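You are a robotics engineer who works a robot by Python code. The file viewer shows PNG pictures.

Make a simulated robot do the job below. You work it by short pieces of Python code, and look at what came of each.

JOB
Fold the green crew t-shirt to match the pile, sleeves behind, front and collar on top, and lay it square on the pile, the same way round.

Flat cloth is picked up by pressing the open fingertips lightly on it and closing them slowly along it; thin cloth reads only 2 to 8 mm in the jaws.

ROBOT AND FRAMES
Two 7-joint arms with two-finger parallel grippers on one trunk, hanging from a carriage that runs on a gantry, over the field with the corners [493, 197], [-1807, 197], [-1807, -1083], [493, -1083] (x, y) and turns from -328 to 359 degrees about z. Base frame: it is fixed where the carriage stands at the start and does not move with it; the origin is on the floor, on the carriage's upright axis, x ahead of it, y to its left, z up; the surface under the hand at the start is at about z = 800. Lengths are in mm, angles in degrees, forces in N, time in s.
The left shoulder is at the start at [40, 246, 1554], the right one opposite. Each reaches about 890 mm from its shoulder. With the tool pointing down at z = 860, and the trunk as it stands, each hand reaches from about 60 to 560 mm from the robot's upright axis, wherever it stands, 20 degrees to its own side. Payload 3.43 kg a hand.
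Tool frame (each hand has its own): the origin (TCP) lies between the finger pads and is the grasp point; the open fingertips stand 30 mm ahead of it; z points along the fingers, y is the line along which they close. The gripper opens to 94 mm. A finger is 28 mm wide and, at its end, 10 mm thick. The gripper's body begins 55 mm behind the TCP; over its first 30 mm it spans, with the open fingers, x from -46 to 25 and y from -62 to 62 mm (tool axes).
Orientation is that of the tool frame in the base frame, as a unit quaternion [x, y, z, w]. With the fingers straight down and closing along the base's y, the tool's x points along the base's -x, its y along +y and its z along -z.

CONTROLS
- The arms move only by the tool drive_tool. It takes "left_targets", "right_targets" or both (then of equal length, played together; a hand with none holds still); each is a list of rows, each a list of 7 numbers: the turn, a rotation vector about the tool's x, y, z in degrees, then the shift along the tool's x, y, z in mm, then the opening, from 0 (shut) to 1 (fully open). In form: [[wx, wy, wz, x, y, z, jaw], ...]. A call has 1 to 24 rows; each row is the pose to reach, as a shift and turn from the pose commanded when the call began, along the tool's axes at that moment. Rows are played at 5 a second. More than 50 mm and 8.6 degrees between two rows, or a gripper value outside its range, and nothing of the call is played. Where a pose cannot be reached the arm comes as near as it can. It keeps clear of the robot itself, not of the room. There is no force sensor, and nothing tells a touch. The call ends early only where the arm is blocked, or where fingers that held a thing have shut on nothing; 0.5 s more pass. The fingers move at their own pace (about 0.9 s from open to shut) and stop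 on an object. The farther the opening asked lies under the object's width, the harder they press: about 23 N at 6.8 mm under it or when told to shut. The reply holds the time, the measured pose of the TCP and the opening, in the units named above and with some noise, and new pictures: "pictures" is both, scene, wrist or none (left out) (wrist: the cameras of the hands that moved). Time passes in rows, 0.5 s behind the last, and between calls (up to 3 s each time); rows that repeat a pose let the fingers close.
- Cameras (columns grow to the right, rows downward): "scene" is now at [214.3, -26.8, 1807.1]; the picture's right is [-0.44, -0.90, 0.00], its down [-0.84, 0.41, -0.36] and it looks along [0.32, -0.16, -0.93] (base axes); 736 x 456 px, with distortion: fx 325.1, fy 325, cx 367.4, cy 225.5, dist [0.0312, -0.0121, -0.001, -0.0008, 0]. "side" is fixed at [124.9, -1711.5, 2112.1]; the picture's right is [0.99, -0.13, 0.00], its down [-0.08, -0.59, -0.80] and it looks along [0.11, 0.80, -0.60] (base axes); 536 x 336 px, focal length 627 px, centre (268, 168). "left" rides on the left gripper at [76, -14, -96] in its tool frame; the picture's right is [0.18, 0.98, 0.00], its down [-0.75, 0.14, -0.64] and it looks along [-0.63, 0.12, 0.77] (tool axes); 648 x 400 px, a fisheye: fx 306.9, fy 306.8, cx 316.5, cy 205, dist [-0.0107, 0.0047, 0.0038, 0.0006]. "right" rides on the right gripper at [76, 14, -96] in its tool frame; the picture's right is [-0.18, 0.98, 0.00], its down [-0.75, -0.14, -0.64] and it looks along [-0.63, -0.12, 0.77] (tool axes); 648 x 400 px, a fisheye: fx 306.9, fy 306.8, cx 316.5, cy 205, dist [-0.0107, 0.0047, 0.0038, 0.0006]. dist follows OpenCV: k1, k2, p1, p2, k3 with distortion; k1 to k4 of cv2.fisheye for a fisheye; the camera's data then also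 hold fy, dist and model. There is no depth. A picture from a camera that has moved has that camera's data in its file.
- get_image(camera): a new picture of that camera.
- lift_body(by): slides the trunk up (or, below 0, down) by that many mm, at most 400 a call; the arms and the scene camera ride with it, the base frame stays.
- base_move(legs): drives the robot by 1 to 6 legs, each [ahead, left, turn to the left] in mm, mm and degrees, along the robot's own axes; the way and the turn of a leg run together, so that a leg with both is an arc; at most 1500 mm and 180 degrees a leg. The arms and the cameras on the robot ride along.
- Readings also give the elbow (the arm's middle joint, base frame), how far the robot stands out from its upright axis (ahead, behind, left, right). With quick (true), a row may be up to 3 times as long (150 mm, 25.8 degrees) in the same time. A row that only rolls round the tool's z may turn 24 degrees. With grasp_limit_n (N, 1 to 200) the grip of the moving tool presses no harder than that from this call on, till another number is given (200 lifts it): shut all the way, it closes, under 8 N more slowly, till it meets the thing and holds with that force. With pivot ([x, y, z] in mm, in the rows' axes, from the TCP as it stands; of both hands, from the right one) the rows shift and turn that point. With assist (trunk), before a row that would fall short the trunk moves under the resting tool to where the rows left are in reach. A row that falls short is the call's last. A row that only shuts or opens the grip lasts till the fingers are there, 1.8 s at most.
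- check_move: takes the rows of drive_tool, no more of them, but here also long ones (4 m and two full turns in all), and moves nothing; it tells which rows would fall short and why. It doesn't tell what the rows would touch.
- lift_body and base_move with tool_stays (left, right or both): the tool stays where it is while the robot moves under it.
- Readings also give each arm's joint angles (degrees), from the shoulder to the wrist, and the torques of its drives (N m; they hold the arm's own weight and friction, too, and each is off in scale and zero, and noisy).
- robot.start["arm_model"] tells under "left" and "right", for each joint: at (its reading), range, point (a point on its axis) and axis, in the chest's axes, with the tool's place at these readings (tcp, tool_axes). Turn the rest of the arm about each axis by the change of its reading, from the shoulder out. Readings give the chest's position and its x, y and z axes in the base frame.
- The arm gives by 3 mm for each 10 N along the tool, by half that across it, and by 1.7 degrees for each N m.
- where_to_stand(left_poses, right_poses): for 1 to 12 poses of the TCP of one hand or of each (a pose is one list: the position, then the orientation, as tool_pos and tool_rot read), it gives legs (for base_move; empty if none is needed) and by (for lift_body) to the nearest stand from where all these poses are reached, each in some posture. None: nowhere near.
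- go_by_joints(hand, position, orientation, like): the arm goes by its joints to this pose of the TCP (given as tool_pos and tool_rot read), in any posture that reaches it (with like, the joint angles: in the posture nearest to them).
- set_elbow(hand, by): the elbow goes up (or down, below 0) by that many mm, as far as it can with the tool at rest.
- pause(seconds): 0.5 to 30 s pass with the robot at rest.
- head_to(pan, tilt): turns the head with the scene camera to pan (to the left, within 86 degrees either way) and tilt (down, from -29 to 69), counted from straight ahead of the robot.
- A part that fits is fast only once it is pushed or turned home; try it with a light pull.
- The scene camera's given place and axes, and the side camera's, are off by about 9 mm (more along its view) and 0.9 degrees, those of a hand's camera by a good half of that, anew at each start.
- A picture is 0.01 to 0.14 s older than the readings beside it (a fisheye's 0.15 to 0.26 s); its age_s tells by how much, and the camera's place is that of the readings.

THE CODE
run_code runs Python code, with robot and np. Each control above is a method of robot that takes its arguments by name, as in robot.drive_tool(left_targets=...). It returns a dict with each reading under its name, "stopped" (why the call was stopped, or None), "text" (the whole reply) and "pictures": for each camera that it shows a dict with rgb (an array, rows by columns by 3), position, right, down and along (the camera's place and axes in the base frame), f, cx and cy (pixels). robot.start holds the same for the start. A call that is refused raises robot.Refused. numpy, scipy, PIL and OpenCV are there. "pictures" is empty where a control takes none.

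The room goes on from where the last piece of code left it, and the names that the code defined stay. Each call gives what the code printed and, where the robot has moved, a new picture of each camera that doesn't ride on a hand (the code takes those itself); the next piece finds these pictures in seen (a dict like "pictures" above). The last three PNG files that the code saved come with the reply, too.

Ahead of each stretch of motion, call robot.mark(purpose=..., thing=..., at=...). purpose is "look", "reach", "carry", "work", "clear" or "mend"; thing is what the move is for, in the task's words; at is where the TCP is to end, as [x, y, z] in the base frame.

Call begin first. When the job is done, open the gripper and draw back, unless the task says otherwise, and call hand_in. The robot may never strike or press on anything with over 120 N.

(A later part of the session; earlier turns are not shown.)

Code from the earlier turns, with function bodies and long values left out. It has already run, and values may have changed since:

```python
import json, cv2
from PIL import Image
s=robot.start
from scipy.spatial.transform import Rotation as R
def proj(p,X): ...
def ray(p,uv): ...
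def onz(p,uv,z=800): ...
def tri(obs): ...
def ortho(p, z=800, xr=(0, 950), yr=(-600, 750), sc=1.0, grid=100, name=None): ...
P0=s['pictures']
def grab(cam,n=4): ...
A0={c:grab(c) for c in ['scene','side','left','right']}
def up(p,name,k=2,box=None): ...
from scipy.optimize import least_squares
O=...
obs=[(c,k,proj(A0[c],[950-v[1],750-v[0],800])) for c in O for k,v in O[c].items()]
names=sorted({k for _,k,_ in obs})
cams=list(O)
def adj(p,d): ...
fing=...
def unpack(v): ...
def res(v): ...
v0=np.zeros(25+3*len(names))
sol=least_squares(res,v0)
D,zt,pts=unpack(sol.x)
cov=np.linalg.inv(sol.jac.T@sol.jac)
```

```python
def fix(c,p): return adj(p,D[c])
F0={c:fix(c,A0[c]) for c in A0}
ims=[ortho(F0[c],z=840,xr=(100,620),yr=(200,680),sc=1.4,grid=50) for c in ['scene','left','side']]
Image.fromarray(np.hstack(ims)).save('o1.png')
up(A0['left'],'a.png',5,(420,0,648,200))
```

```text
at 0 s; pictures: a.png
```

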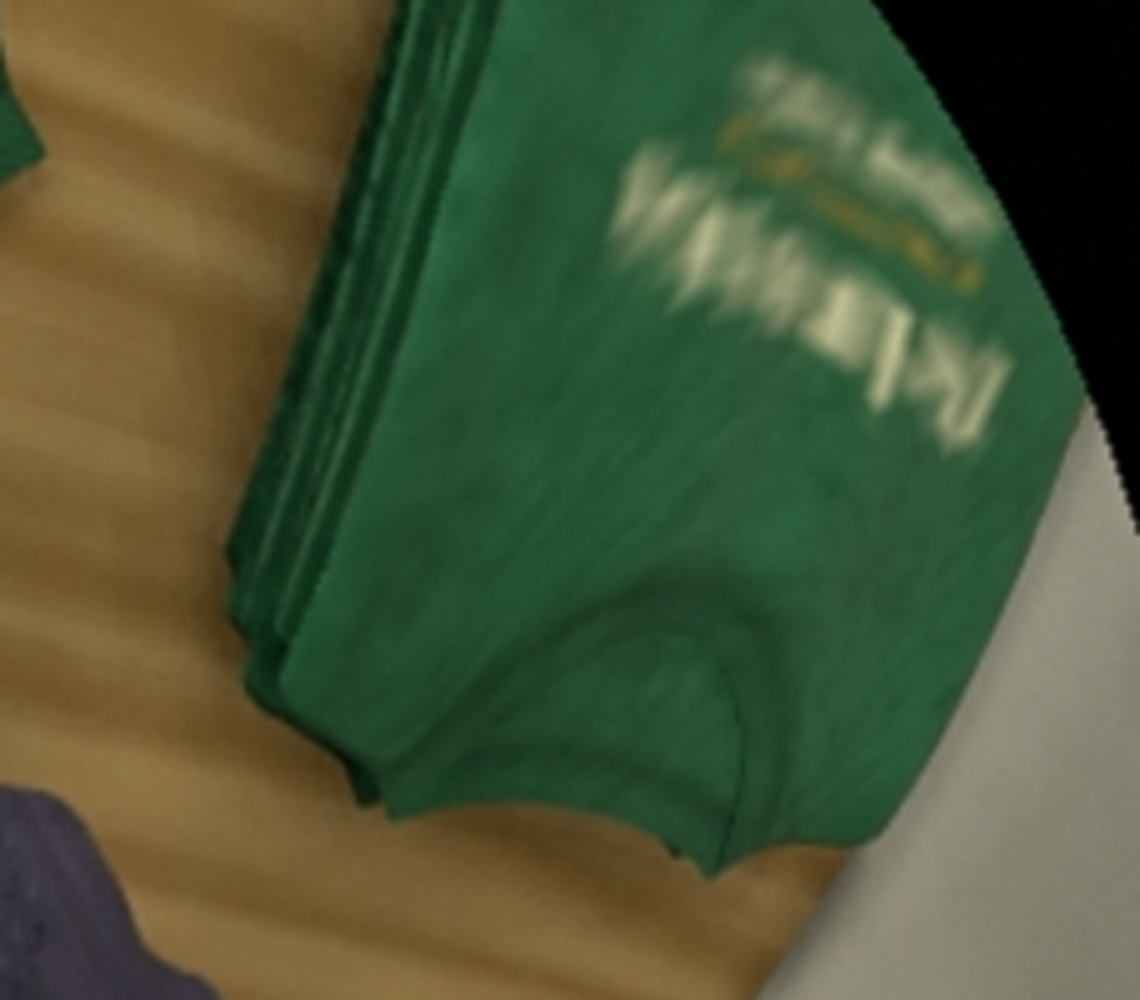

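View /workdir/runs/start0/o1.png

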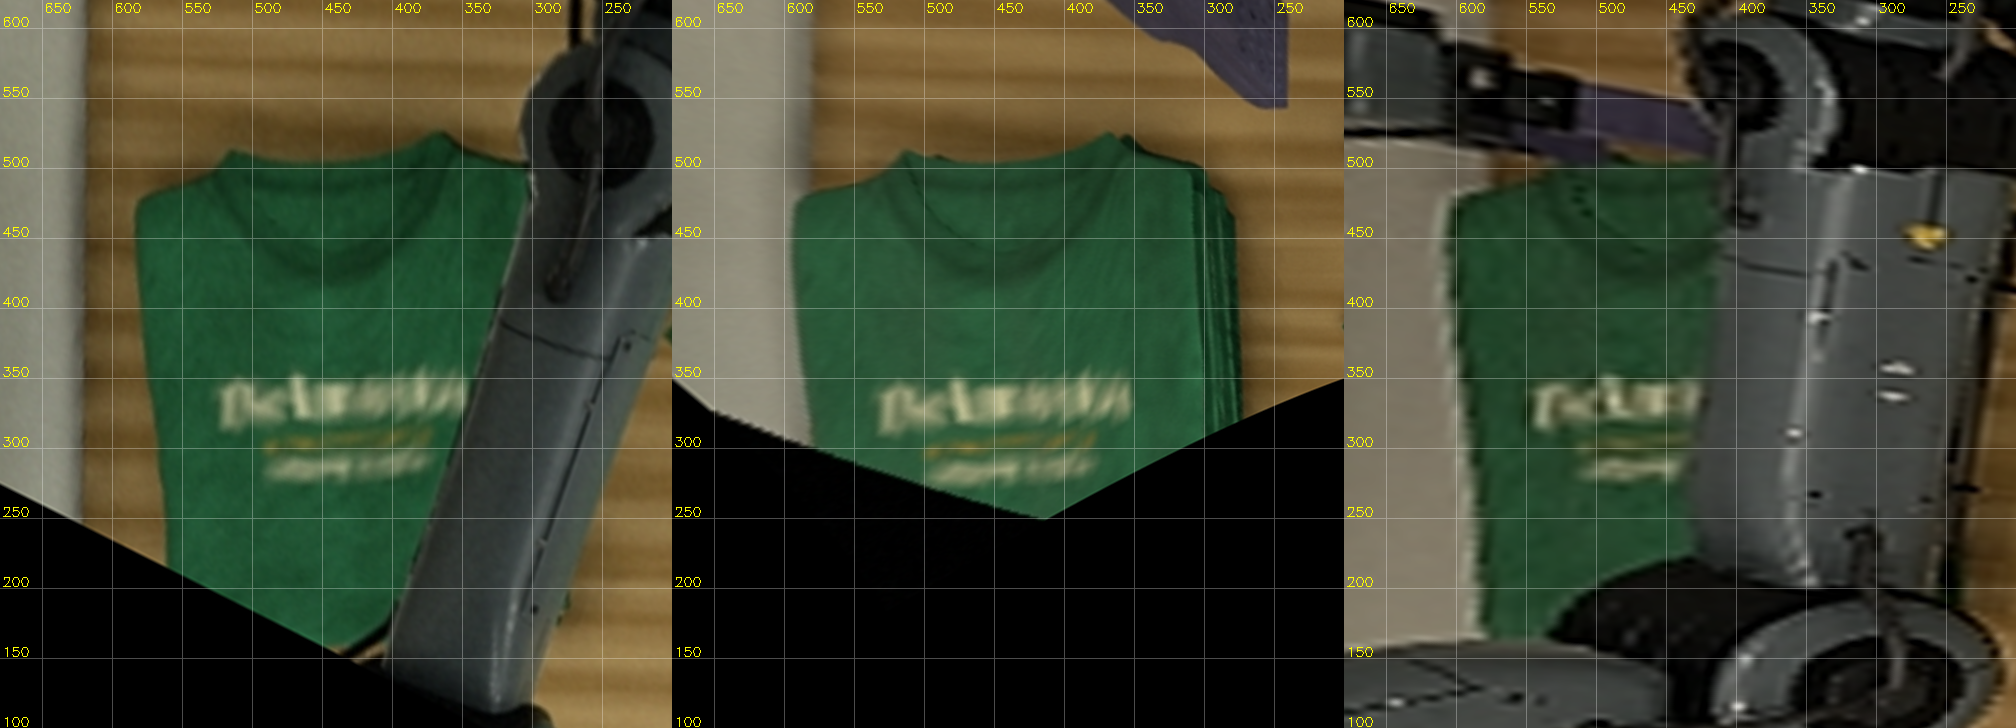

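```python
AM=s['arm_model']
def fk(h,q):
    m=AM[h]; Rm=np.eye(3); t=np.zeros(3); P=[];Ax=[]
    for i in range(7):
        a=np.array(m['axis'][i]);a=a/np.linalg.norm(a);p=np.array(m['point'][i])
        P.append(Rm@p+t);Ax.append(Rm@a)
        Ri=R.from_rotvec(a*np.radians(q[i]-m['at'][i])).as_matrix()
        t=t+Rm@(p-Ri@p); Rm=Rm@Ri
    return Rm@np.array(m['tcp'])+t, Rm@np.array(m['tool_axes']).T, np.array(P), np.array(Ax)
def ik(h,pos,Rt,stand,q0=None):
    # stand: x,y,heading,chest z
    Rb=R.from_euler('z',stand[2],degrees=True).as_matrix(); o=np.array([stand[0],stand[1],stand[3]])
    p=Rb.T@(np.asarray(pos)-o); Rl=Rb.T@Rt.as_matrix()
    rg=np.array(AM[h]['range']); q0=np.array(AM[h]['at']) if q0 is None else q0
    q0=np.clip(q0,rg[:,0]+3.1,rg[:,1]-3.1)
    def f(q):
        a,b,_,_=fk(h,q); return np.r_[a-p,R.from_matrix(b@Rl.T).as_rotvec()*300,0.01*(q-q0),0.02*q[4]]
    r=least_squares(f,q0,bounds=(rg[:,0]+3,rg[:,1]-3))
    P=fk(h,r.x)[2]@Rb.T+o
    return r.x,np.linalg.norm(r.fun[:6]),P
DOWN=R.from_quat([0,1,0,0])
def ori(yaw,tilt=0,axis=(0,1,0)):
    # yaw about base z from default; then turn about base axis by tilt (about +y: fingers point to -x)
    return R.from_rotvec(np.array(axis,float)*np.radians(tilt))*R.from_euler('z',yaw,degrees=True)*DOWN
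print(ori(-90).as_matrix().T, ori(-90,45).apply([0,0,1]))
poses={'left':[([140,0,830],ori(-90)),([330,0,1010],ori(-90,20)),([530,0,840],ori(-90,50)),([770,-10,830],ori(-90)),([400,-10,845],ori(-90,-50))],
'right':[([240,-465,830],ori(90)),([330,-465,920],ori(90,20)),([440,-465,840],ori(90,50)),([680,-465,830],ori(90)),([480,-465,845],ori(90,-50))]}
for st in [(150,-235,0,1554),(200,-235,0,1454),(230,-235,0,1454),(200,-235,0,1400),(100,-235,0,1350)]:
    print(st)
    for h in poses:
        q=np.array(AM[h]['at']); q[6]+=0
        for p,Rt in poses[h]:
            q,e,P=ik(h,p,Rt,st,q); print('  ',h,p,round(e,1),q.round(),P[3].round())
print(onz(F0['side'],[[130,42]],1300), [ (lambda d,o:(o+d*((yy-o[1])/d[1])))(ray(F0['side'],[130,42])[0],F0['side']['position']) for yy in(-150,-100,0)])
```

```text
[[-0.  1.  0.]
 [ 1.  0.  0.]
 [ 0.  0. -1.]] [-0.7  0.  -0.7]
(150, -235, 0, 1554)
   left [140, 0, 830] 0.0 [-23.  43. -67.  91.   9. -43. -23.] [  95.  220. 1303.]
   left [330, 0, 1010] 0.0 [  78.   35. -143.  115.  -42.  -13.   71.] [ 466.  191. 1469.]
   left [530, 0, 840] 88.3 [  51.    1. -144.   22.  -60.   50.   36.] [ 436.    1. 1319.]
   left [770, -10, 830] 85.8 [  52.    0. -144.   11.  -26.   26.   51.] [ 443.   -6. 1327.]
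   left [400, -10, 845] 0.0 [  27.   23. -144.   65.   64.  -54.    2.] [ 311.  127. 1258.]
   right [240, -465, 830] 0.0 [-33.  27. -31.  91.  -4. -49. -46.] [  44. -623. 1281.]
   right [330, -465, 920] 0.0 [ 28.  43. -84.  93. -66. -30.  42.] [ 320. -690. 1319.]
   right [440, -465, 840] 43.3 [  46.    1. -144.   23.  -61.   49.   35.] [ 414. -466. 1299.]
   right [680, -465, 830] 28.0 [  49.    0. -144.   12.  -28.   26.   51.] [ 427. -463. 1311.]
   right [480, -465, 845] 67.7 [  7.   1. -91.   5.  51.  -4.  -3.] [ 228. -455. 1217.]
(200, -235, 0, 1454)
   left [140, 0, 830] 0.0 [-43.  50. -59. 111.  26. -48. -40.] [  90.  252. 1267.]
   left [330, 0, 1010] 11.7 [ -45.    1.   -2.  139.    0. -112.  -87.] [  23.   17. 1192.]
   left [530, 0, 840] 0.1 [  31.   -4.  -21.   18.   68. -112. -149.] [ 439.  -23. 1180.]
   left [770, -10, 830] 0.0 [  34.   -6.    5.   33.   18.  -66. -108.] [ 454.  -19. 1191.]
   left [400, -10, 845] 0.0 [-52.  -3.  -1. 102.   1.  -1. -93.] [  -6.   -6. 1220.]
   right [240, -465, 830] 0.0 [-45.  40. -35. 114.   4. -56. -42.] [  66. -688. 1247.]
   right [330, -465, 920] 0.0 [ -41.    2.   -4.  123.    2. -102.  -87.] [  42. -491. 1177.]
   right [440, -465, 840] 38.8 [  -1.   -1.   -1.   66.   -0. -112.  -88.] [ 265. -474. 1115.]
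   right [680, -465, 830] 0.0 [ 11.  -0.  -2.  67.   0. -78. -88.] [ 334. -478. 1127.]
   right [480, -465, 845] 0.0 [-41.  -2.  -1. 100.   1.  -9. -92.] [  40. -471. 1179.]
(230, -235, 0, 1454)
   left [140, 0, 830] 0.0 [-52.  45. -51. 109.  28. -43. -48.] [  79.  233. 1281.]
   left [330, 0, 1010] 0.0 [ -48.   10.   -9.  141.   13. -112.  -89.] [  41.   66. 1209.]
   left [530, 0, 840] 28.1 [  13.   -1.   -1.   51.    0. -112.  -89.] [ 374.    6. 1130.]
   left [770, -10, 830] 0.0 [ 24.  -1.  -2.  49.   0. -73. -88.] [ 434.    4. 1156.]
   left [400, -10, 845] 0.0 [-55.  -2.  -2. 102.   1.   3. -92.] [  10.   -1. 1235.]
   right [240, -465, 830] 0.0 [-49.  40. -36. 114.  11. -53. -47.] [  80. -685. 1258.]
   right [330, -465, 920] 0.0 [  42.   53. -104.  122.  -66.  -33.   65.] [ 419. -733. 1280.]
   right [440, -465, 840] 0.0 [  64.   16. -144.   71.  -51.   36.   57.] [ 558. -554. 1288.]
   right [680, -465, 830] 0.0 [  75.   18. -144.   72.  -30.    1.   62.] [ 579. -571. 1343.]
   right [480, -465, 845] 0.0 [ -3.  44. -86.  96.  61. -28. -46.] [ 256. -695. 1190.]
(200, -235, 0, 1400)
   left [140, 0, 830] 0.0 [-63.  44. -39. 122.  28. -48. -58.] [  21.  232. 1261.]
   left [330, 0, 1010] 51.6 [ -46.    1.   -3.  141.   -0. -112.  -87.] [  20.   17. 1141.]
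   left [530, 0, 840] 26.8 [  39.   -7.  -22.    5.   80. -112. -162.] [ 475.  -39. 1159.]
   left [770, -10, 830] 0.0 [  28.   -6.    0.   51.   26.  -78. -114.] [ 428.  -22. 1118.]
   left [400, -10, 845] 0.0 [-58.  -1.  -3. 114.   3.  -6. -92.] [ -29.    4. 1192.]
   right [240, -465, 830] 0.0 [-49.  47. -35. 125.   5. -61. -38.] [  73. -717. 1220.]
   right [330, -465, 920] 0.0 [ -42.    4.   -6.  133.    5. -110.  -88.] [  36. -504. 1129.]
   right [440, -465, 840] 84.7 [  -7.   -1.   -1.   79.   -0. -112.  -88.] [ 228. -474. 1060.]
   right [680, -465, 830] 0.0 [  9.  -0.  -2.  79.   0. -87. -88.] [ 321. -478. 1070.]
   right [480, -465, 845] 0.0 [-46.  -2.  -2. 112.   2. -16. -92.] [  17. -470. 1143.]
(100, -235, 0, 1350)
   left [140, 0, 830] 0.0 [-29.  66. -59. 134.   2. -65. -14.] [  73.  308. 1198.]
   left [330, 0, 1010] 107.2 [ -35.    1.   -2.  141.   -0. -112.  -88.] [ -29.   13. 1055.]
   left [530, 0, 840] 18.8 [  50.    3.   16.    5.  -48. -112.  -44.] [ 418.   38. 1155.]
   left [770, -10, 830] 7.6 [ 57.  -2.  -1.  10.  -0. -67. -88.] [ 441.    1. 1192.]
   left [400, -10, 845] 0.0 [-47.  -3.  -2. 121.   2. -24. -94.] [ -85.   -9. 1095.]
   right [240, -465, 830] 0.0 [-51.   7.  -3. 131. -12. -79. -71.] [-104. -521. 1116.]
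   right [330, -465, 920] 54.2 [ -31.    1.   -3.  131.   -0. -112.  -87.] [  -6. -483. 1043.]
   right [440, -465, 840] 66.4 [  42.    4.   21.    5.  -73. -112.  -21.] [ 389. -514. 1121.]
   right [680, -465, 830] 0.0 [ 28.   1.   0.  60. -25. -87. -66.] [ 327. -490. 1066.]
   right [480, -465, 845] 0.0 [-33.  -3.  -1. 115.   2. -32. -94.] [ -19. -464. 1049.]
[[ -58.1  111.1 1300. ]] [array([ -32. , -150. , 1416.5]), array([ -37. , -100. , 1394.2]), array([ -47. ,    0. , 1349.6])]
at 0 s; pictures: none, as the robot has not moved
```

```python
poses={'left':[([135,20,830],ori(0)),([325,20,1000],ori(0,15)),([490,20,848],ori(0,30)),([530,20,930],ori(0,15)),([772,20,830],ori(0)),([430,20,850],ori(0,-30))],
'right':[([230,-440,830],ori(0)),([325,-440,910],ori(0,15)),([396,-440,848],ori(0,30)),([430,-440,930],ori(0,15)),([692,-440,830],ori(0)),([525,-440,850],ori(0,-30))]}
for st in [(170,-215,0,1554),(240,-215,0,1554),(300,-215,0,1554),(240,-215,0,1490),(270,-215,0,1500)]:
    print(st)
    for h in poses:
        q=np.array(AM[h]['at'])
        for p,Rt in poses[h]:
            q,e,P=ik(h,p,Rt,st,np.array([0,10,0,80,0,-80,0.])); print('  ',h,p,round(e,1),q.round(),P[3].round())
print(robot.where_to_stand(left_poses=[list(p)+list(Rt.as_quat()) for p,Rt in poses['left']],right_poses=[list(p)+list(Rt.as_quat()) for p,Rt in poses['right']])['text'])
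```

```text
(170, -215, 0, 1554)
   left [135, 20, 830] 0.0 [-55.   3.  -5.  90.   3. -35.   3.] [ -48.   45. 1332.]
   left [325, 20, 1000] 0.0 [-39.   1.  -3. 120.   1. -96.   2.] [  23.   37. 1270.]
   left [490, 20, 848] 0.0 [  8.  -1.  -1.  51.  -0. -89.   1.] [ 290.   27. 1223.]
   left [530, 20, 930] 0.0 [ -2.  -0.  -1.  80.   0. -94.   1.] [ 231.   29. 1214.]
   left [772, 20, 830] 66.5 [ 40.  -1.  -1.  10.  -0. -46.   1.] [ 453.   26. 1316.]
   left [430, 20, 850] 0.0 [-32.   1.  -3.  86.   3. -25.   1.] [  59.   36. 1249.]
   right [230, -440, 830] 0.0 [-45.   4.  -7.  91.   4. -46.   6.] [  -6. -481. 1292.]
   right [325, -440, 910] 0.0 [-33.   1.  -4. 102.   0. -84.   4.] [  50. -467. 1254.]
   right [396, -440, 848] 0.0 [ -9.  -1.  -2.  70.   0. -91.   2.] [ 190. -455. 1214.]
   right [430, -440, 930] 0.0 [-18.   0.  -3.  96.   0. -92.   3.] [ 134. -461. 1222.]
   right [692, -440, 830] 15.6 [ 37.  -1.  -2.  10.   0. -46.   2.] [ 437. -451. 1301.]
   right [525, -440, 850] 0.0 [-18.   1.  -5.  78.   4. -30.   2.] [ 134. -463. 1222.]
(240, -215, 0, 1554)
   left [135, 20, 830] 0.0 [-60.   2.  -4.  86.   3. -26.   2.] [   3.   39. 1357.]
   left [325, 20, 1000] 0.0 [-51.   2.  -3. 124.   1. -89.   3.] [  37.   42. 1316.]
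   left [490, 20, 848] 0.0 [ -5.  -1.  -1.  66.   0. -91.   1.] [ 284.   28. 1214.]
   left [530, 20, 930] 0.0 [-13.  -0.  -2.  92.   0. -93.   1.] [ 232.   30. 1217.]
   left [772, 20, 830] 21.6 [ 37.  -1.  -1.  10.  -0. -46.   1.] [ 509.   26. 1303.]
   left [430, 20, 850] 0.0 [-40.   1.  -3.  89.   3. -19.   1.] [  84.   34. 1276.]
   right [230, -440, 830] 0.0 [-52.   3.  -7.  91.   4. -38.   3.] [  32. -474. 1321.]
   right [325, -440, 910] 0.0 [-44.   3.  -5. 106.   1. -78.   5.] [  70. -474. 1287.]
   right [396, -440, 848] 0.0 [-19.  -0.  -3.  79.   0. -89.   2.] [ 197. -457. 1224.]
   right [430, -440, 930] 0.0 [-29.   1.  -4. 103.   0. -89.   4.] [ 142. -465. 1243.]
   right [692, -440, 830] 0.0 [ 16.  -1.  -3.  43.   0. -58.   3.] [ 401. -455. 1236.]
   right [525, -440, 850] 0.0 [-28.   0.  -4.  85.   4. -26.   1.] [ 147. -460. 1241.]
(300, -215, 0, 1554)
   left [135, 20, 830] 0.0 [-63.   2.  -4.  81.   3. -18.   2.] [  52.   39. 1372.]
   left [325, 20, 1000] 0.0 [-61.   4.  -4. 126.   1. -80.   4.] [  60.   50. 1362.]
   left [490, 20, 848] 0.0 [-14.  -0.  -1.  75.   0. -90.   1.] [ 286.   28. 1218.]
   left [530, 20, 930] 0.0 [-23.   0.  -2.  99.   0. -91.   2.] [ 236.   32. 1230.]
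   left [772, 20, 830] 0.0 [ 21.  -1.  -1.  35.  -0. -56.   2.] [ 491.   27. 1249.]
   left [430, 20, 850] 0.0 [-47.   0.  -2.  90.   2. -13.   0.] [ 113.   32. 1301.]
   right [230, -440, 830] 0.0 [-57.   1.  -5.  88.   4. -31.   2.] [  72. -466. 1345.]
   right [325, -440, 910] 0.0 [-52.   4.  -6. 108.   1. -71.   7.] [  94. -483. 1320.]
   right [396, -440, 848] 0.0 [-28.  -0.  -3.  84.   0. -86.   3.] [ 209. -459. 1240.]
   right [430, -440, 930] 0.0 [-39.   2.  -5. 108.   1. -84.   4.] [ 153. -470. 1270.]
   right [692, -440, 830] 0.0 [  3.  -0.  -3.  59.   0. -62.   3.] [ 388. -458. 1217.]
   right [525, -440, 850] 0.0 [-36.  -0.  -3.  88.   4. -22.  -0.] [ 166. -457. 1262.]
(240, -215, 0, 1490)
   left [135, 20, 830] 0.0 [-63.  27. -28. 101.  17. -35.  26.] [  17.  170. 1325.]
   left [325, 20, 1000] 0.0 [-55.   3.  -3. 136.   1. -96.   3.] [  23.   46. 1268.]
   left [490, 20, 848] 0.0 [ -10.   -0.   -1.   83.    0. -102.    1.] [ 250.   28. 1151.]
   left [530, 20, 930] 0.0 [ -16.    0.   -2.  104.    1. -103.    1.] [ 219.   31. 1155.]
   left [772, 20, 830] 0.0 [ 26.  -1.  -1.  39.  -0. -65.   1.] [ 457.   27. 1200.]
   left [430, 20, 850] 0.0 [-48.   1.  -3. 104.   3. -27.   0.] [  51.   35. 1239.]
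   right [230, -440, 830] 0.0 [-61.   4.  -7. 106.   6. -45.   2.] [   0. -479. 1297.]
   right [325, -440, 910] 0.0 [-49.   4.  -5. 119.   1. -85.   6.] [  46. -479. 1243.]
   right [396, -440, 848] 0.0 [-25.  -0.  -3.  94.   0. -99.   3.] [ 165. -458. 1170.]
   right [430, -440, 930] 0.0 [-32.   1.  -4. 116.   1. -98.   4.] [ 125. -467. 1187.]
   right [692, -440, 830] 0.0 [  8.  -0.  -3.  65.   0. -72.   3.] [ 358. -457. 1159.]
   right [525, -440, 850] 0.0 [-34.   1.  -5. 100.   5. -36.  -0.] [ 115. -463. 1192.]
(270, -215, 0, 1500)
   left [135, 20, 830] 0.0 [-63.  26. -31.  96.  19. -30.  27.] [  46.  168. 1335.]
   left [325, 20, 1000] 0.0 [-60.   3.  -3. 136.   1. -91.   4.] [  33.   50. 1303.]
   left [490, 20, 848] 0.0 [ -14.   -0.   -1.   85.    0. -100.    1.] [ 256.   28. 1164.]
   left [530, 20, 930] 0.0 [ -20.    0.   -2.  106.    1. -101.    1.] [ 221.   32. 1172.]
   left [772, 20, 830] 0.0 [ 19.  -0.  -1.  47.  -0. -67.   2.] [ 452.   28. 1191.]
   left [430, 20, 850] 0.0 [-50.   1.  -3. 103.   3. -22.   0.] [  69.   34. 1260.]
   right [230, -440, 830] 0.0 [-63.   2.  -6. 103.   5. -40.   1.] [  24. -472. 1316.]
   right [325, -440, 910] 0.0 [-53.   4.  -6. 119.   1. -81.   6.] [  60. -484. 1270.]
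   right [396, -440, 848] 0.0 [-29.  -0.  -3.  95.   0. -96.   3.] [ 174. -459. 1188.]
   right [430, -440, 930] 0.0 [-37.   2.  -4. 116.   1. -94.   4.] [ 131. -470. 1211.]
   right [692, -440, 830] 0.0 [  3.  -0.  -3.  69.   0. -72.   3.] [ 360. -458. 1163.]
   right [525, -440, 850] 0.0 [-38.   0.  -4.  99.   4. -32.  -1.] [ 127. -460. 1213.]
legs: [[375.0, -150.0, 0.0]]
by: -100.0
at 0 s; pictures: scene, side
```

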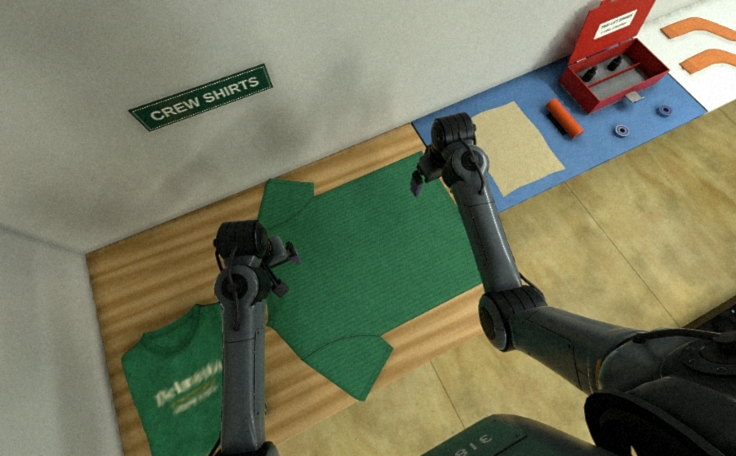

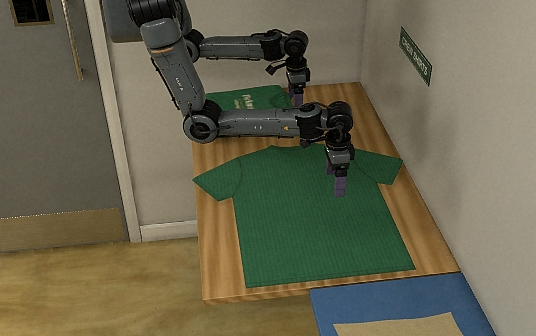

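```python
from scipy.spatial.transform import Slerp
cur={}; last={}
def sync(r,hands=('left','right')):
    for h in hands:
        j=cur[h][2] if h in cur else 94.
        cur[h]=(np.array(r[h+'_tool_pos'],float),R.from_quat(r[h+'_tool_rot']),j)
def show(r,tq=False):
    last.clear(); last.update(r)
    print('t',r['clock'],'stopped',r['stopped'],'base',r['robot x, y, heading'],'chest',r['chest position'][2])
    for h in('left','right'):
        p=np.array(r[h+'_tool_pos']); e=(R.from_quat(r[h+'_tool_rot'])*cur[h][1].inv()).as_rotvec(degrees=True)
        print(' ',h,p,'err',p-cur[h][0],e,'w',r[h+'_gripper_width'],'q',np.round(r[h+'_joint angles']), *(['tq',r[h+'_joint torques']] if tq else []))
def rows(h,W):
    p0,R0,_=cur[h]
    return [list(map(float,np.r_[(R0.inv()*Rt).as_rotvec(degrees=True),R0.inv().apply(np.asarray(p,float)-p0),np.clip(j/94.,0,1)])) for p,Rt,j in W]
def check(L=None,Rr=None):
    kw={}
    if L: kw['left_targets']=rows('left',L)
    if Rr: kw['right_targets']=rows('right',Rr)
    print(robot.check_move(**kw)['text'])
def drive(L=None,Rr=None,tq=False,**kw):
    if L: kw['left_targets']=rows('left',L)
    if Rr: kw['right_targets']=rows('right',Rr)
    r=robot.drive_tool(**kw)
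    for h,W in(('left',L),('right',Rr)):
        if W: cur[h]=(np.array(W[-1][0],float),W[-1][1],W[-1][2])
    show(r,tq)
    if r['stopped']: print(r['text'])
    return r
def path(h,keys,n,ease=True,start=None):
    # smooth path through keys (pos,rot,jaw) from the commanded pose, n rows
    from scipy.interpolate import PchipInterpolator
    K=[start or cur[h]]+list(keys); Pp=np.array([k[0] for k in K],float)
    d=[max(np.linalg.norm(Pp[i+1]-Pp[i]),(K[i][1].inv()*K[i+1][1]).magnitude()*333,1) for i in range(len(K)-1)]
    u=np.r_[0,np.cumsum(d)]/sum(d); t=np.arange(1,n+1)/n
    if ease: t=0.6*t+0.4*(0.5-0.5*np.cos(np.pi*t))
    t=np.clip(t,0,1); u[-1]=1
    pos=PchipInterpolator(u,Pp)(t); rot=Slerp(u,R.concatenate([k[1] for k in K]))(t); j=np.interp(t,u,[k[2] for k in K])
    return [(pos[i],rot[i],j[i]) for i in range(n)]
sync(s)
robot.mark(purpose='reach',thing='far sleeve and hem corner of the green t-shirt',at=[770,20,880])
r=robot.base_move(legs=[[250,-215,0]]); sync(r); show(r)
r=robot.lift_body(by=-55); sync(r); show(r,True)
A1={c:grab(c,2) for c in ['scene','side','left','right']}
ortho(fix('scene',A1['scene']),z=803,name='o1.png');ortho(fix('left',A1['left']),z=803,name='o2.png');ortho(fix('right',A1['right']),z=803,name='o3.png');
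```

```text
t 2.4 stopped None base [248.4, -210.7, 0.4] chest 1553.9
  left [ 700.8 -115.1 1073.1] err [0. 0. 0.] [0. 0. 0.] w 94.1 q [   8.   -3.  -20.   93.   -1. -101.   21.]
  right [ 738.9 -560.2 1066. ] err [0. 0. 0.] [0. 0. 0.] w 94.1 q [ 12.   2.  14.  87.  -4. -99. -11.]
t 3.6 stopped None base [248.8, -211.0, 0.4] chest 1499.2
  left [ 701.1 -115.2 1018.5] err [0. 0. 0.] [0. 0. 0.] w 94.1 q [   8.   -3.  -20.   93.   -1. -101.   21.] tq [11.95, -5.15, 0.21, 7.88, -0.04, -0.12, 0.14]
  right [ 739.3 -560.2 1011.3] err [0. 0. 0.] [0. 0. 0.] w 94.1 q [ 12.   2.  14.  87.  -3. -99. -11.] tq [13.6, 4.73, -0.78, 8.22, 0.01, 0.0, -0.01]
at 4 s; pictures: scene, side, o1.png, o2.png, o3.png
```

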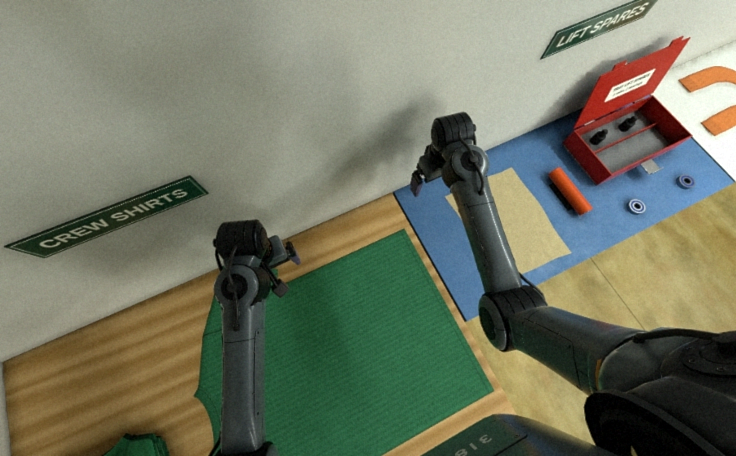

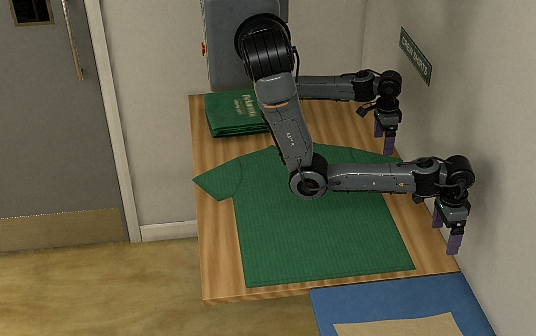

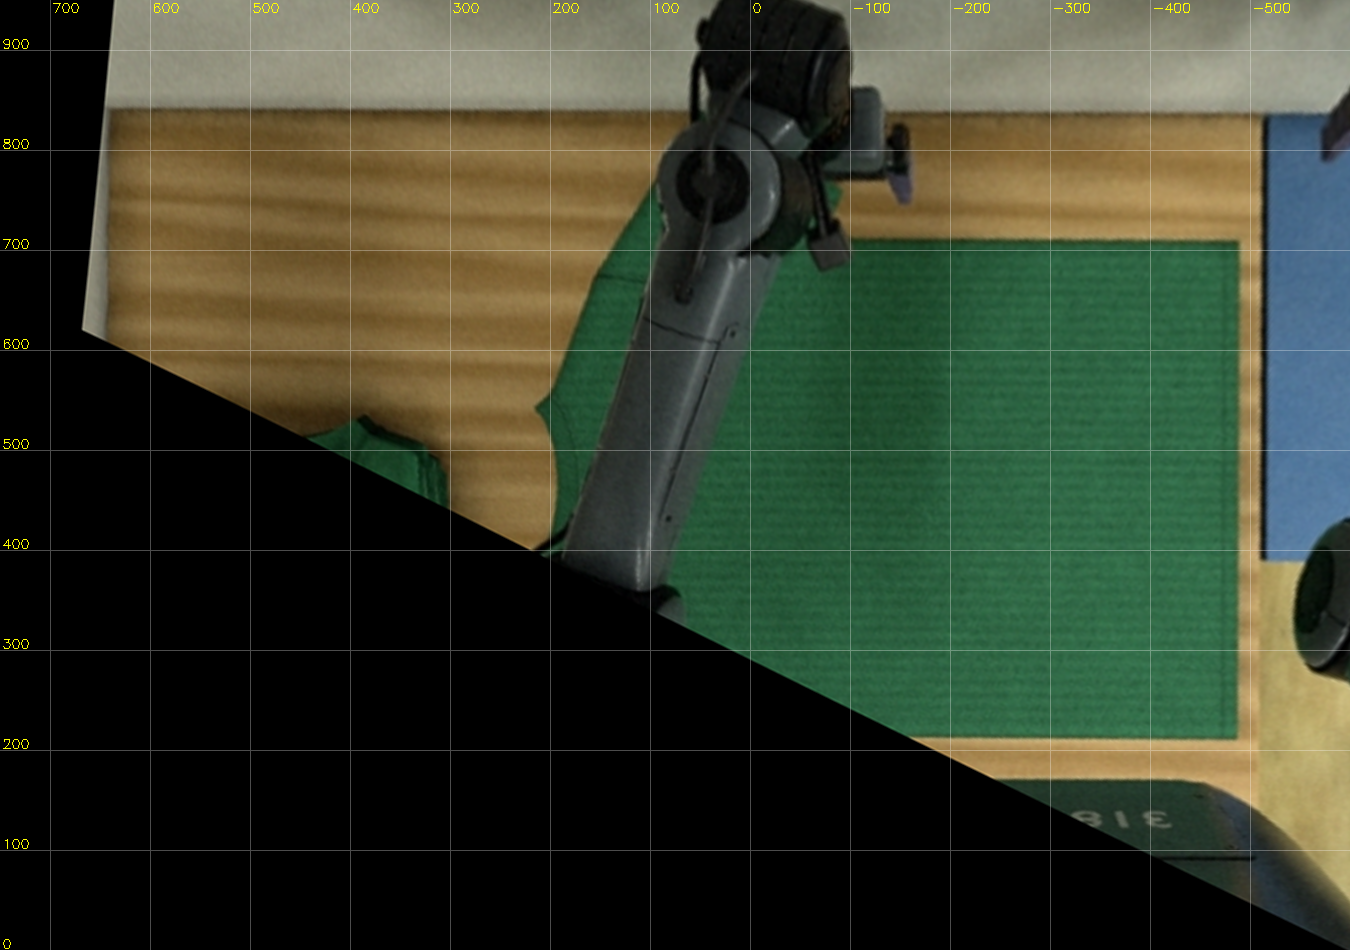

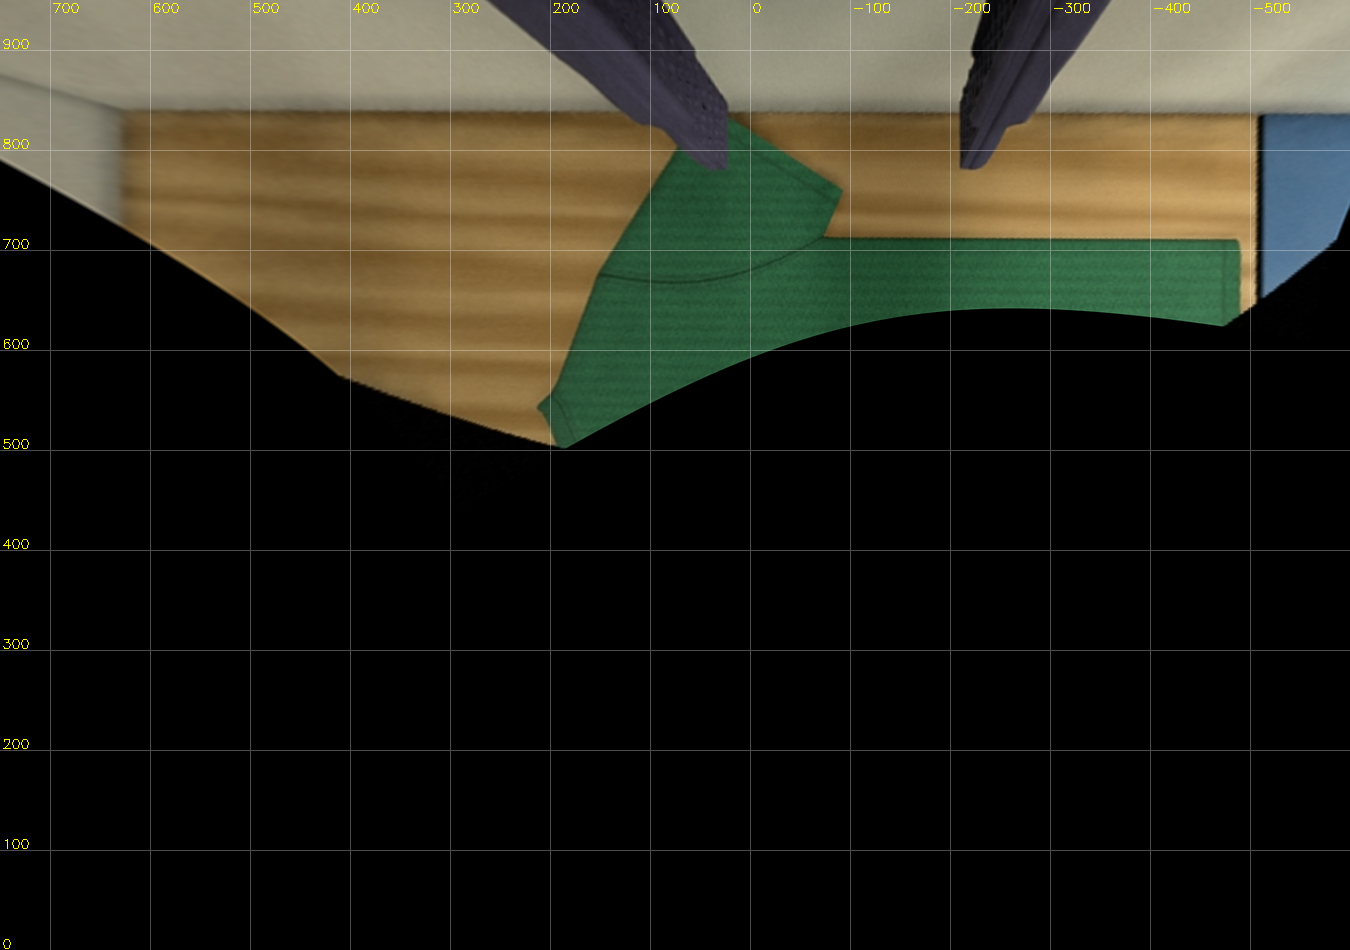

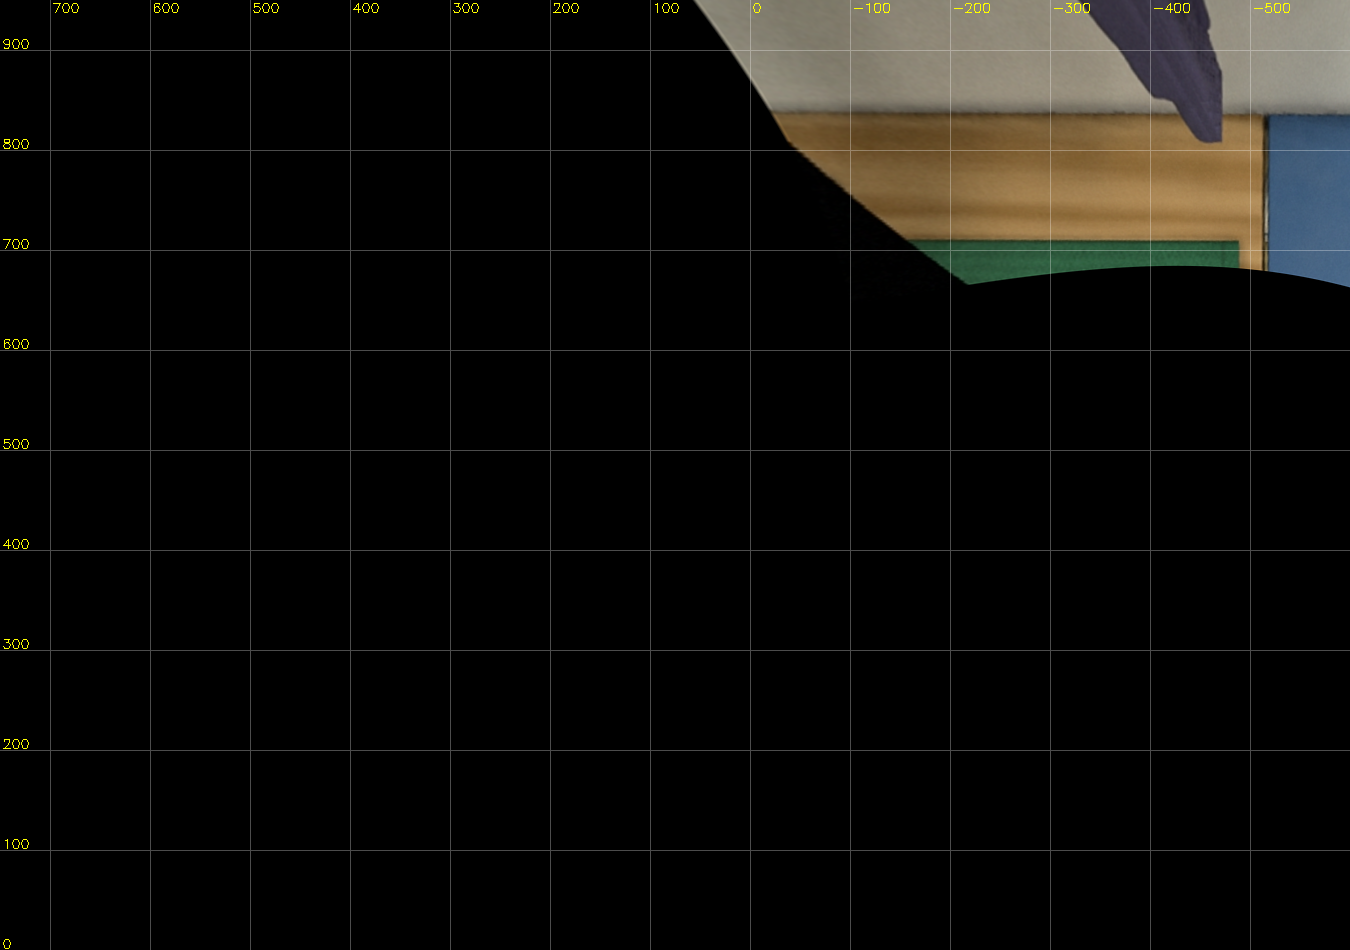

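```python
robot.mark(purpose='reach',thing='far sleeve and hem corner of the green t-shirt',at=[768,20,830])
L=path('left',[([755,5,900],ori(0),60),([768,20,842],ori(0),56)],9)
Rr=path('right',[([700,-468,900],ori(0),60),([694,-452,842],ori(0),56)],9)
check(L,Rr)
r=drive(L,Rr,tq=True); print(r['stands out'])
A2={c:grab(c,2) for c in ['side','left','right']}
Image.fromarray(np.hstack([A2['left']['rgb'],A2['right']['rgb']])).save('a.png')
ims=[ortho(fix('left',A2['left']),z=803,xr=(660,860),yr=(-130,170),sc=2.5,grid=50),ortho(fix('right',A2['right']),z=803,xr=(620,820),yr=(-580,-320),sc=2.5,grid=50)]
Image.fromarray(np.hstack(ims)).save('o1.png')
up(A2['side'],'b.png',5,(170,70,480,320))
```

```text
every row is in reach
t 5.9 stopped None base [248.8, -211.0, 0.4] chest 1499.2
  left [767.6  20.2 841.5] err [-0.4  0.2 -0.5] [-0.3 -0.1  0.1] w 56.0 q [ 23.   0.  -3.  45.  -5. -67.   7.] tq [15.81, -0.53, 0.54, 7.53, -0.06, -0.16, 0.17]
  right [ 693.2 -452.2  841.6] err [-0.8 -0.2 -0.4] [0.  0.2 0. ] w 57.0 q [  6.  -0.  -0.  67.   1. -73.  -1.] tq [12.31, 0.78, -0.31, 7.54, -0.02, 0.05, -0.08]
[570.0, 90.0, 300.0, 300.0]
at 6 s; pictures: scene, side, a.png, o1.png, b.png
```

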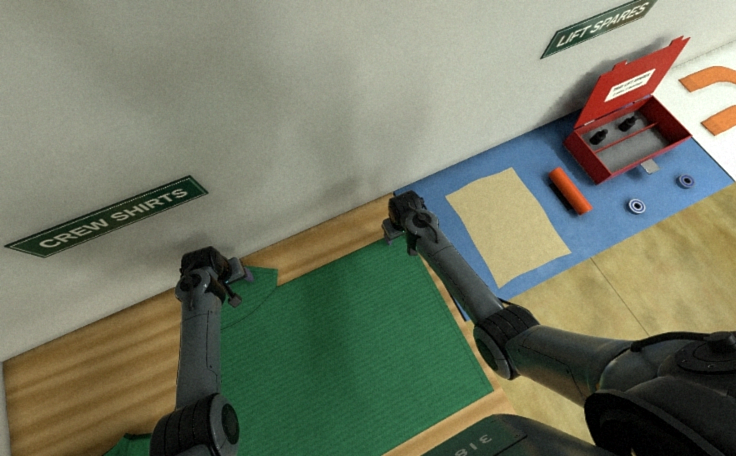

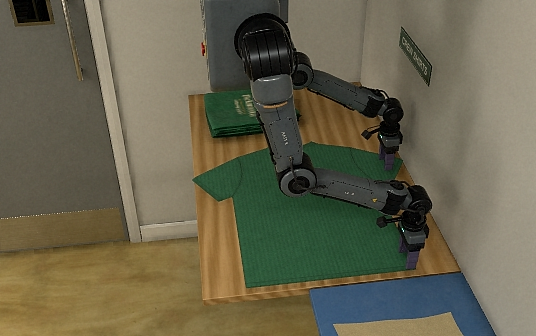

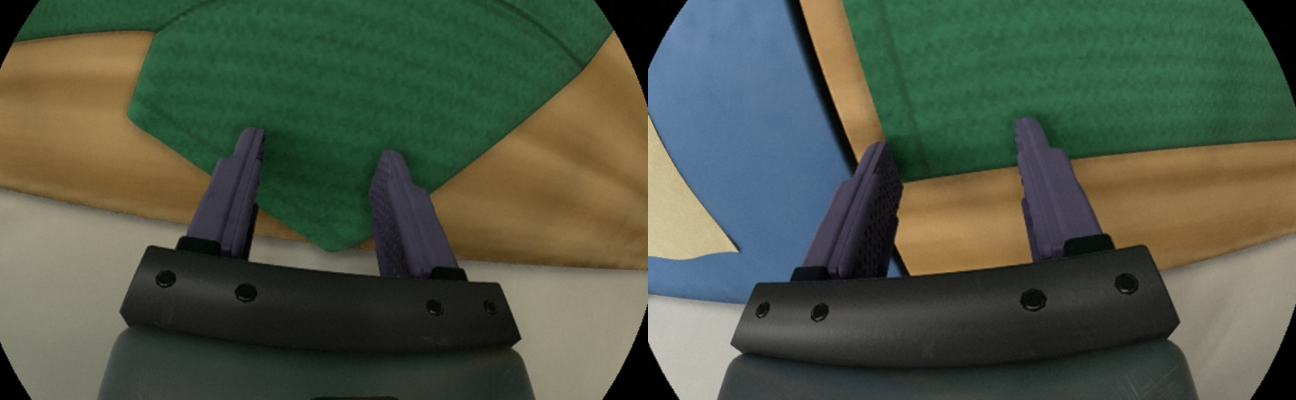

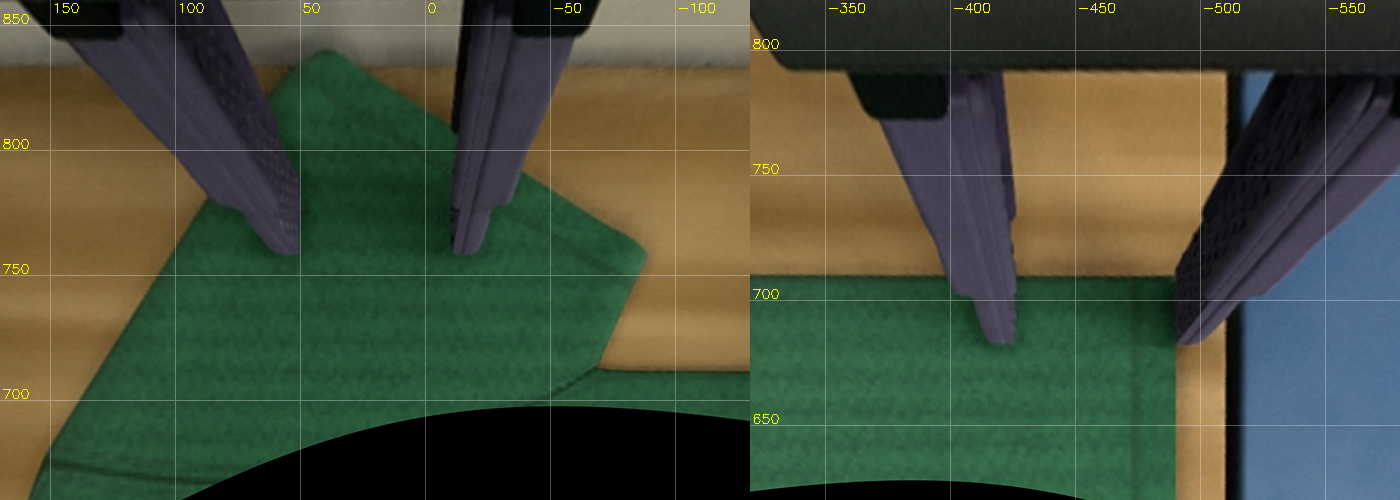

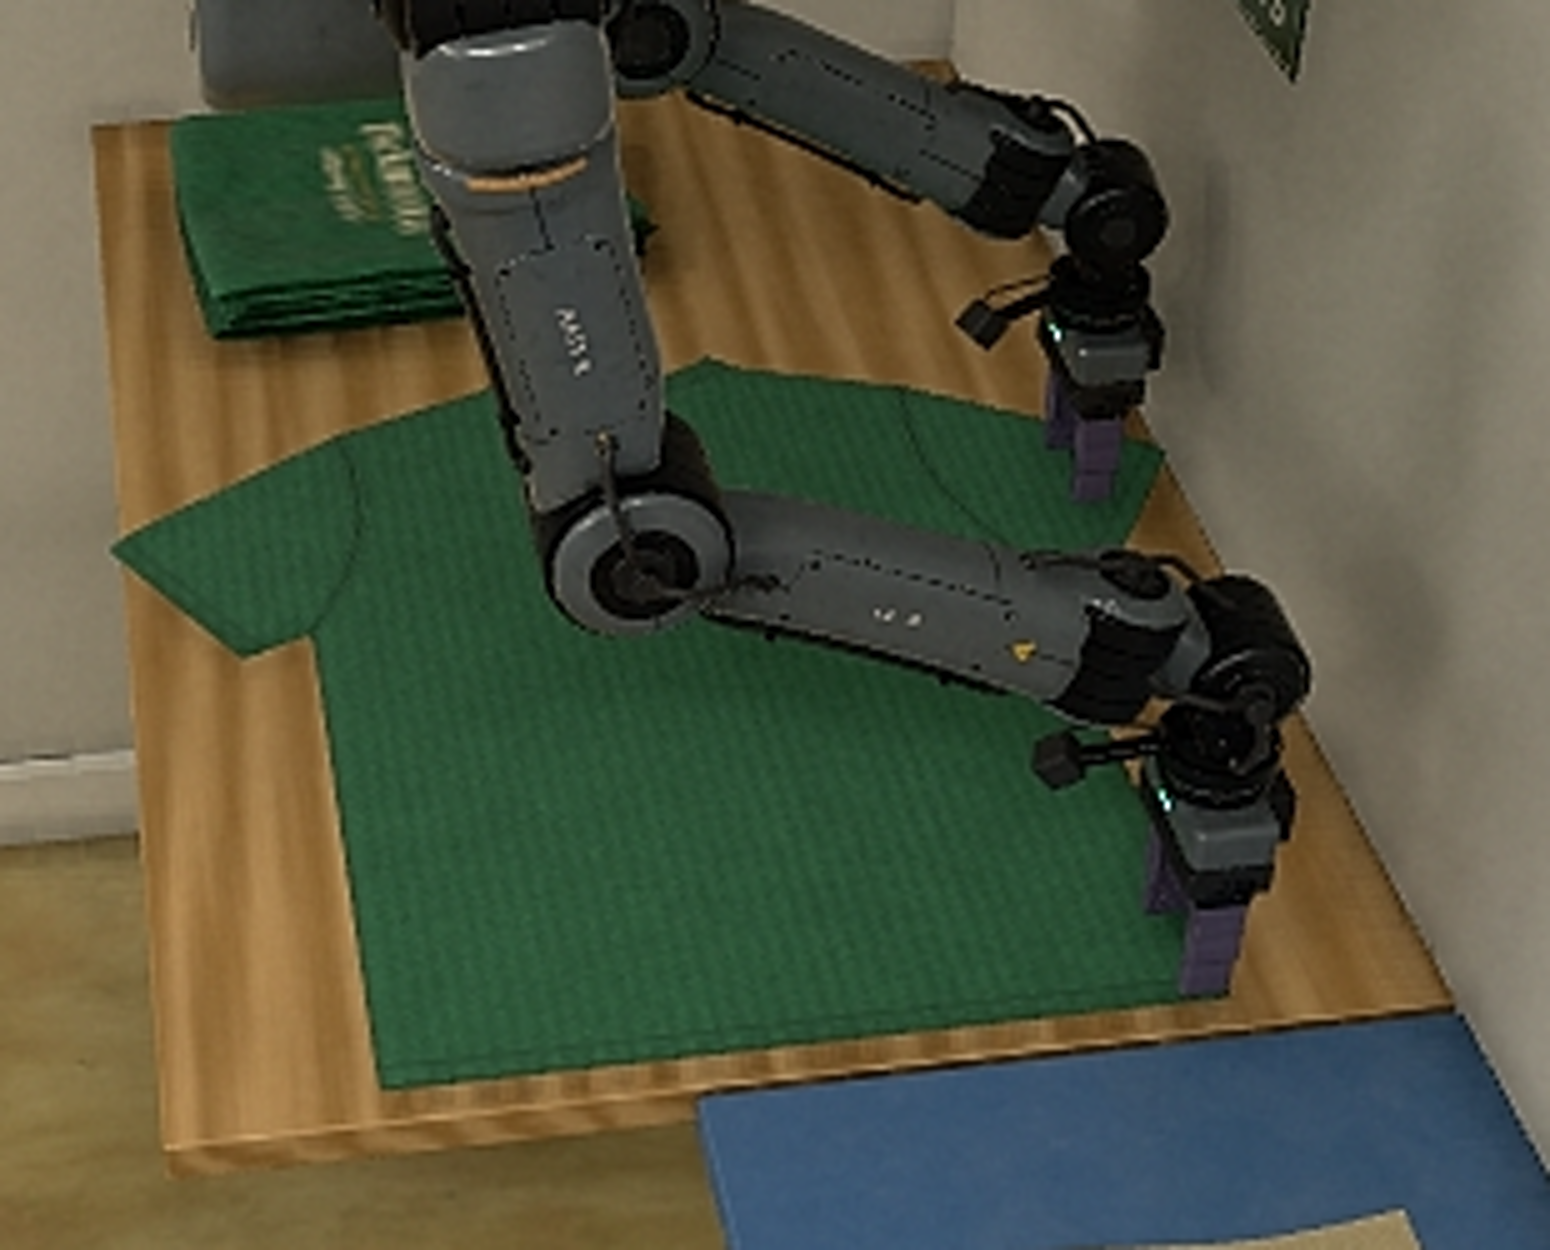

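```python
L=[([768,20,z],ori(0),56) for z in(835,831,829)]
Rr=[([694,-450,z],ori(0),56) for z in(835,831,829)]
r=drive(L,Rr,tq=True)
def wr(name='a.png',n=1):
    W={c:grab(c,n) for c in ['left','right']}
    Image.fromarray(np.hstack([W['left']['rgb'],W['right']['rgb']])).save(name); return W
W=wr()
```

```text
t 7.1 stopped None base [248.8, -211.0, 0.4] chest 1499.4
  left [769.   20.4 832.1] err [1.  0.4 3.1] [-0.1  0.   0.2] w 55.7 q [ 24.   0.  -3.  40.  -4. -65.   7.] tq [12.28, -1.06, 0.19, 4.89, -0.02, 0.47, 0.14]
  right [ 695.2 -449.8  831.8] err [1.2 0.2 2.8] [-0.1  0.1  0.1] w 55.4 q [  7.  -0.  -1.  64.   2. -71.  -1.] tq [10.3, 1.02, -0.01, 5.38, 0.0, 0.34, -0.08]
at 7 s; pictures: scene, side, a.png
```

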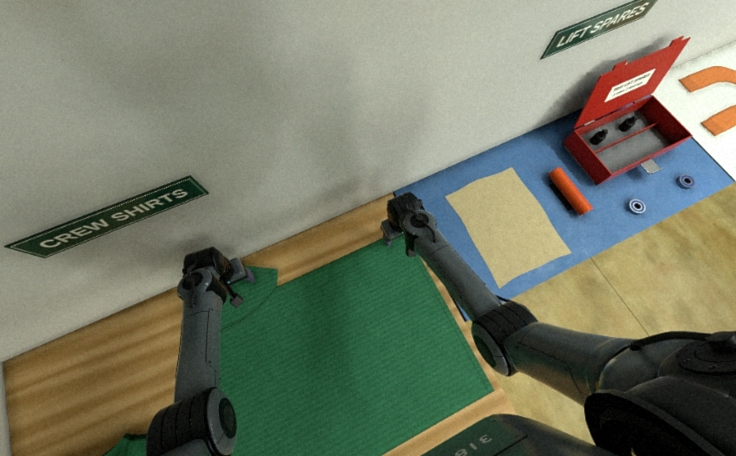

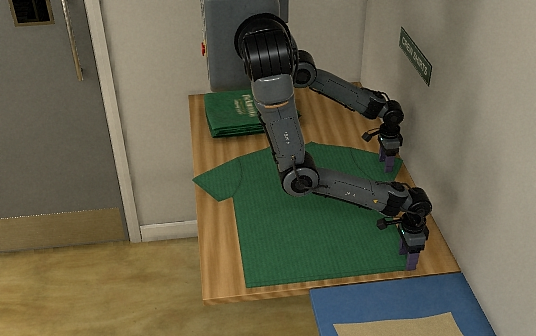

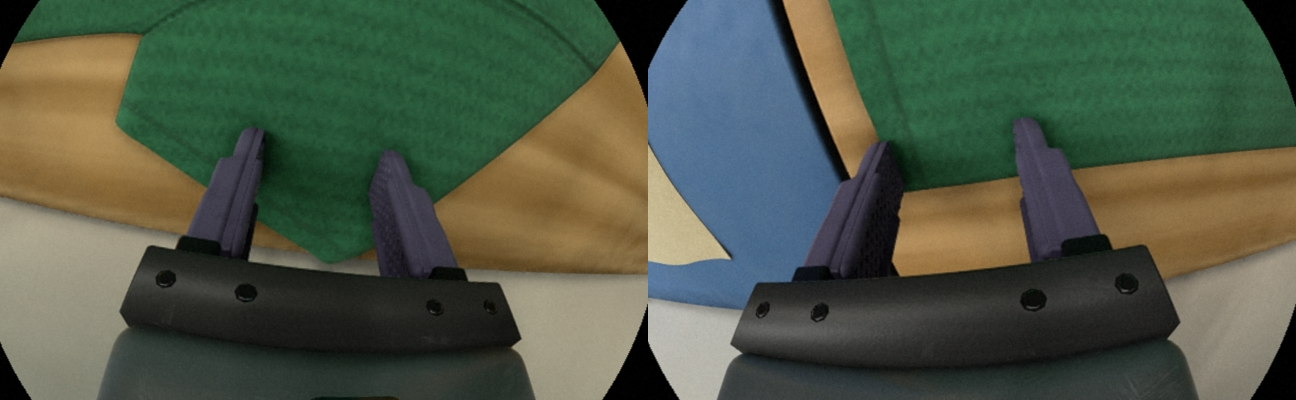

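```python
robot.mark(purpose='work',thing='pinch the far sleeve and hem corner of the green t-shirt',at=[768,20,830])
js=[49,42,35,28,21,14,7,0,0]
L=[([768,20,830],ori(0),j) for j in js]
Rr=[([694,-450+(56-max(j,6))/2,830],ori(0),j) for j in js]
r=drive(L,Rr,tq=True)
W=wr(); up(grab('side',2),'b.png',5,(170,70,480,320))
```

```text
t 10.0 stopped None base [248.8, -211.0, 0.4] chest 1499.2
  left [770.2  19.3 832.3] err [ 2.2 -0.7  2.3] [ 0.  -0.1  0. ] w 3.8 q [ 25.   0.  -4.  40.  -4. -65.   7.] tq [13.44, -0.07, 0.6, 5.03, 0.08, -0.02, 0.14]
  right [ 695.7 -425.4  831.9] err [ 1.7 -0.4  1.9] [-0.1 -0.3 -0.1] w 3.8 q [  7.  -2.  -4.  64.   4. -71.   1.] tq [9.67, 0.26, -0.58, 6.01, 0.02, 0.08, -0.07]
at 10 s; pictures: scene, side, a.png, b.png
```

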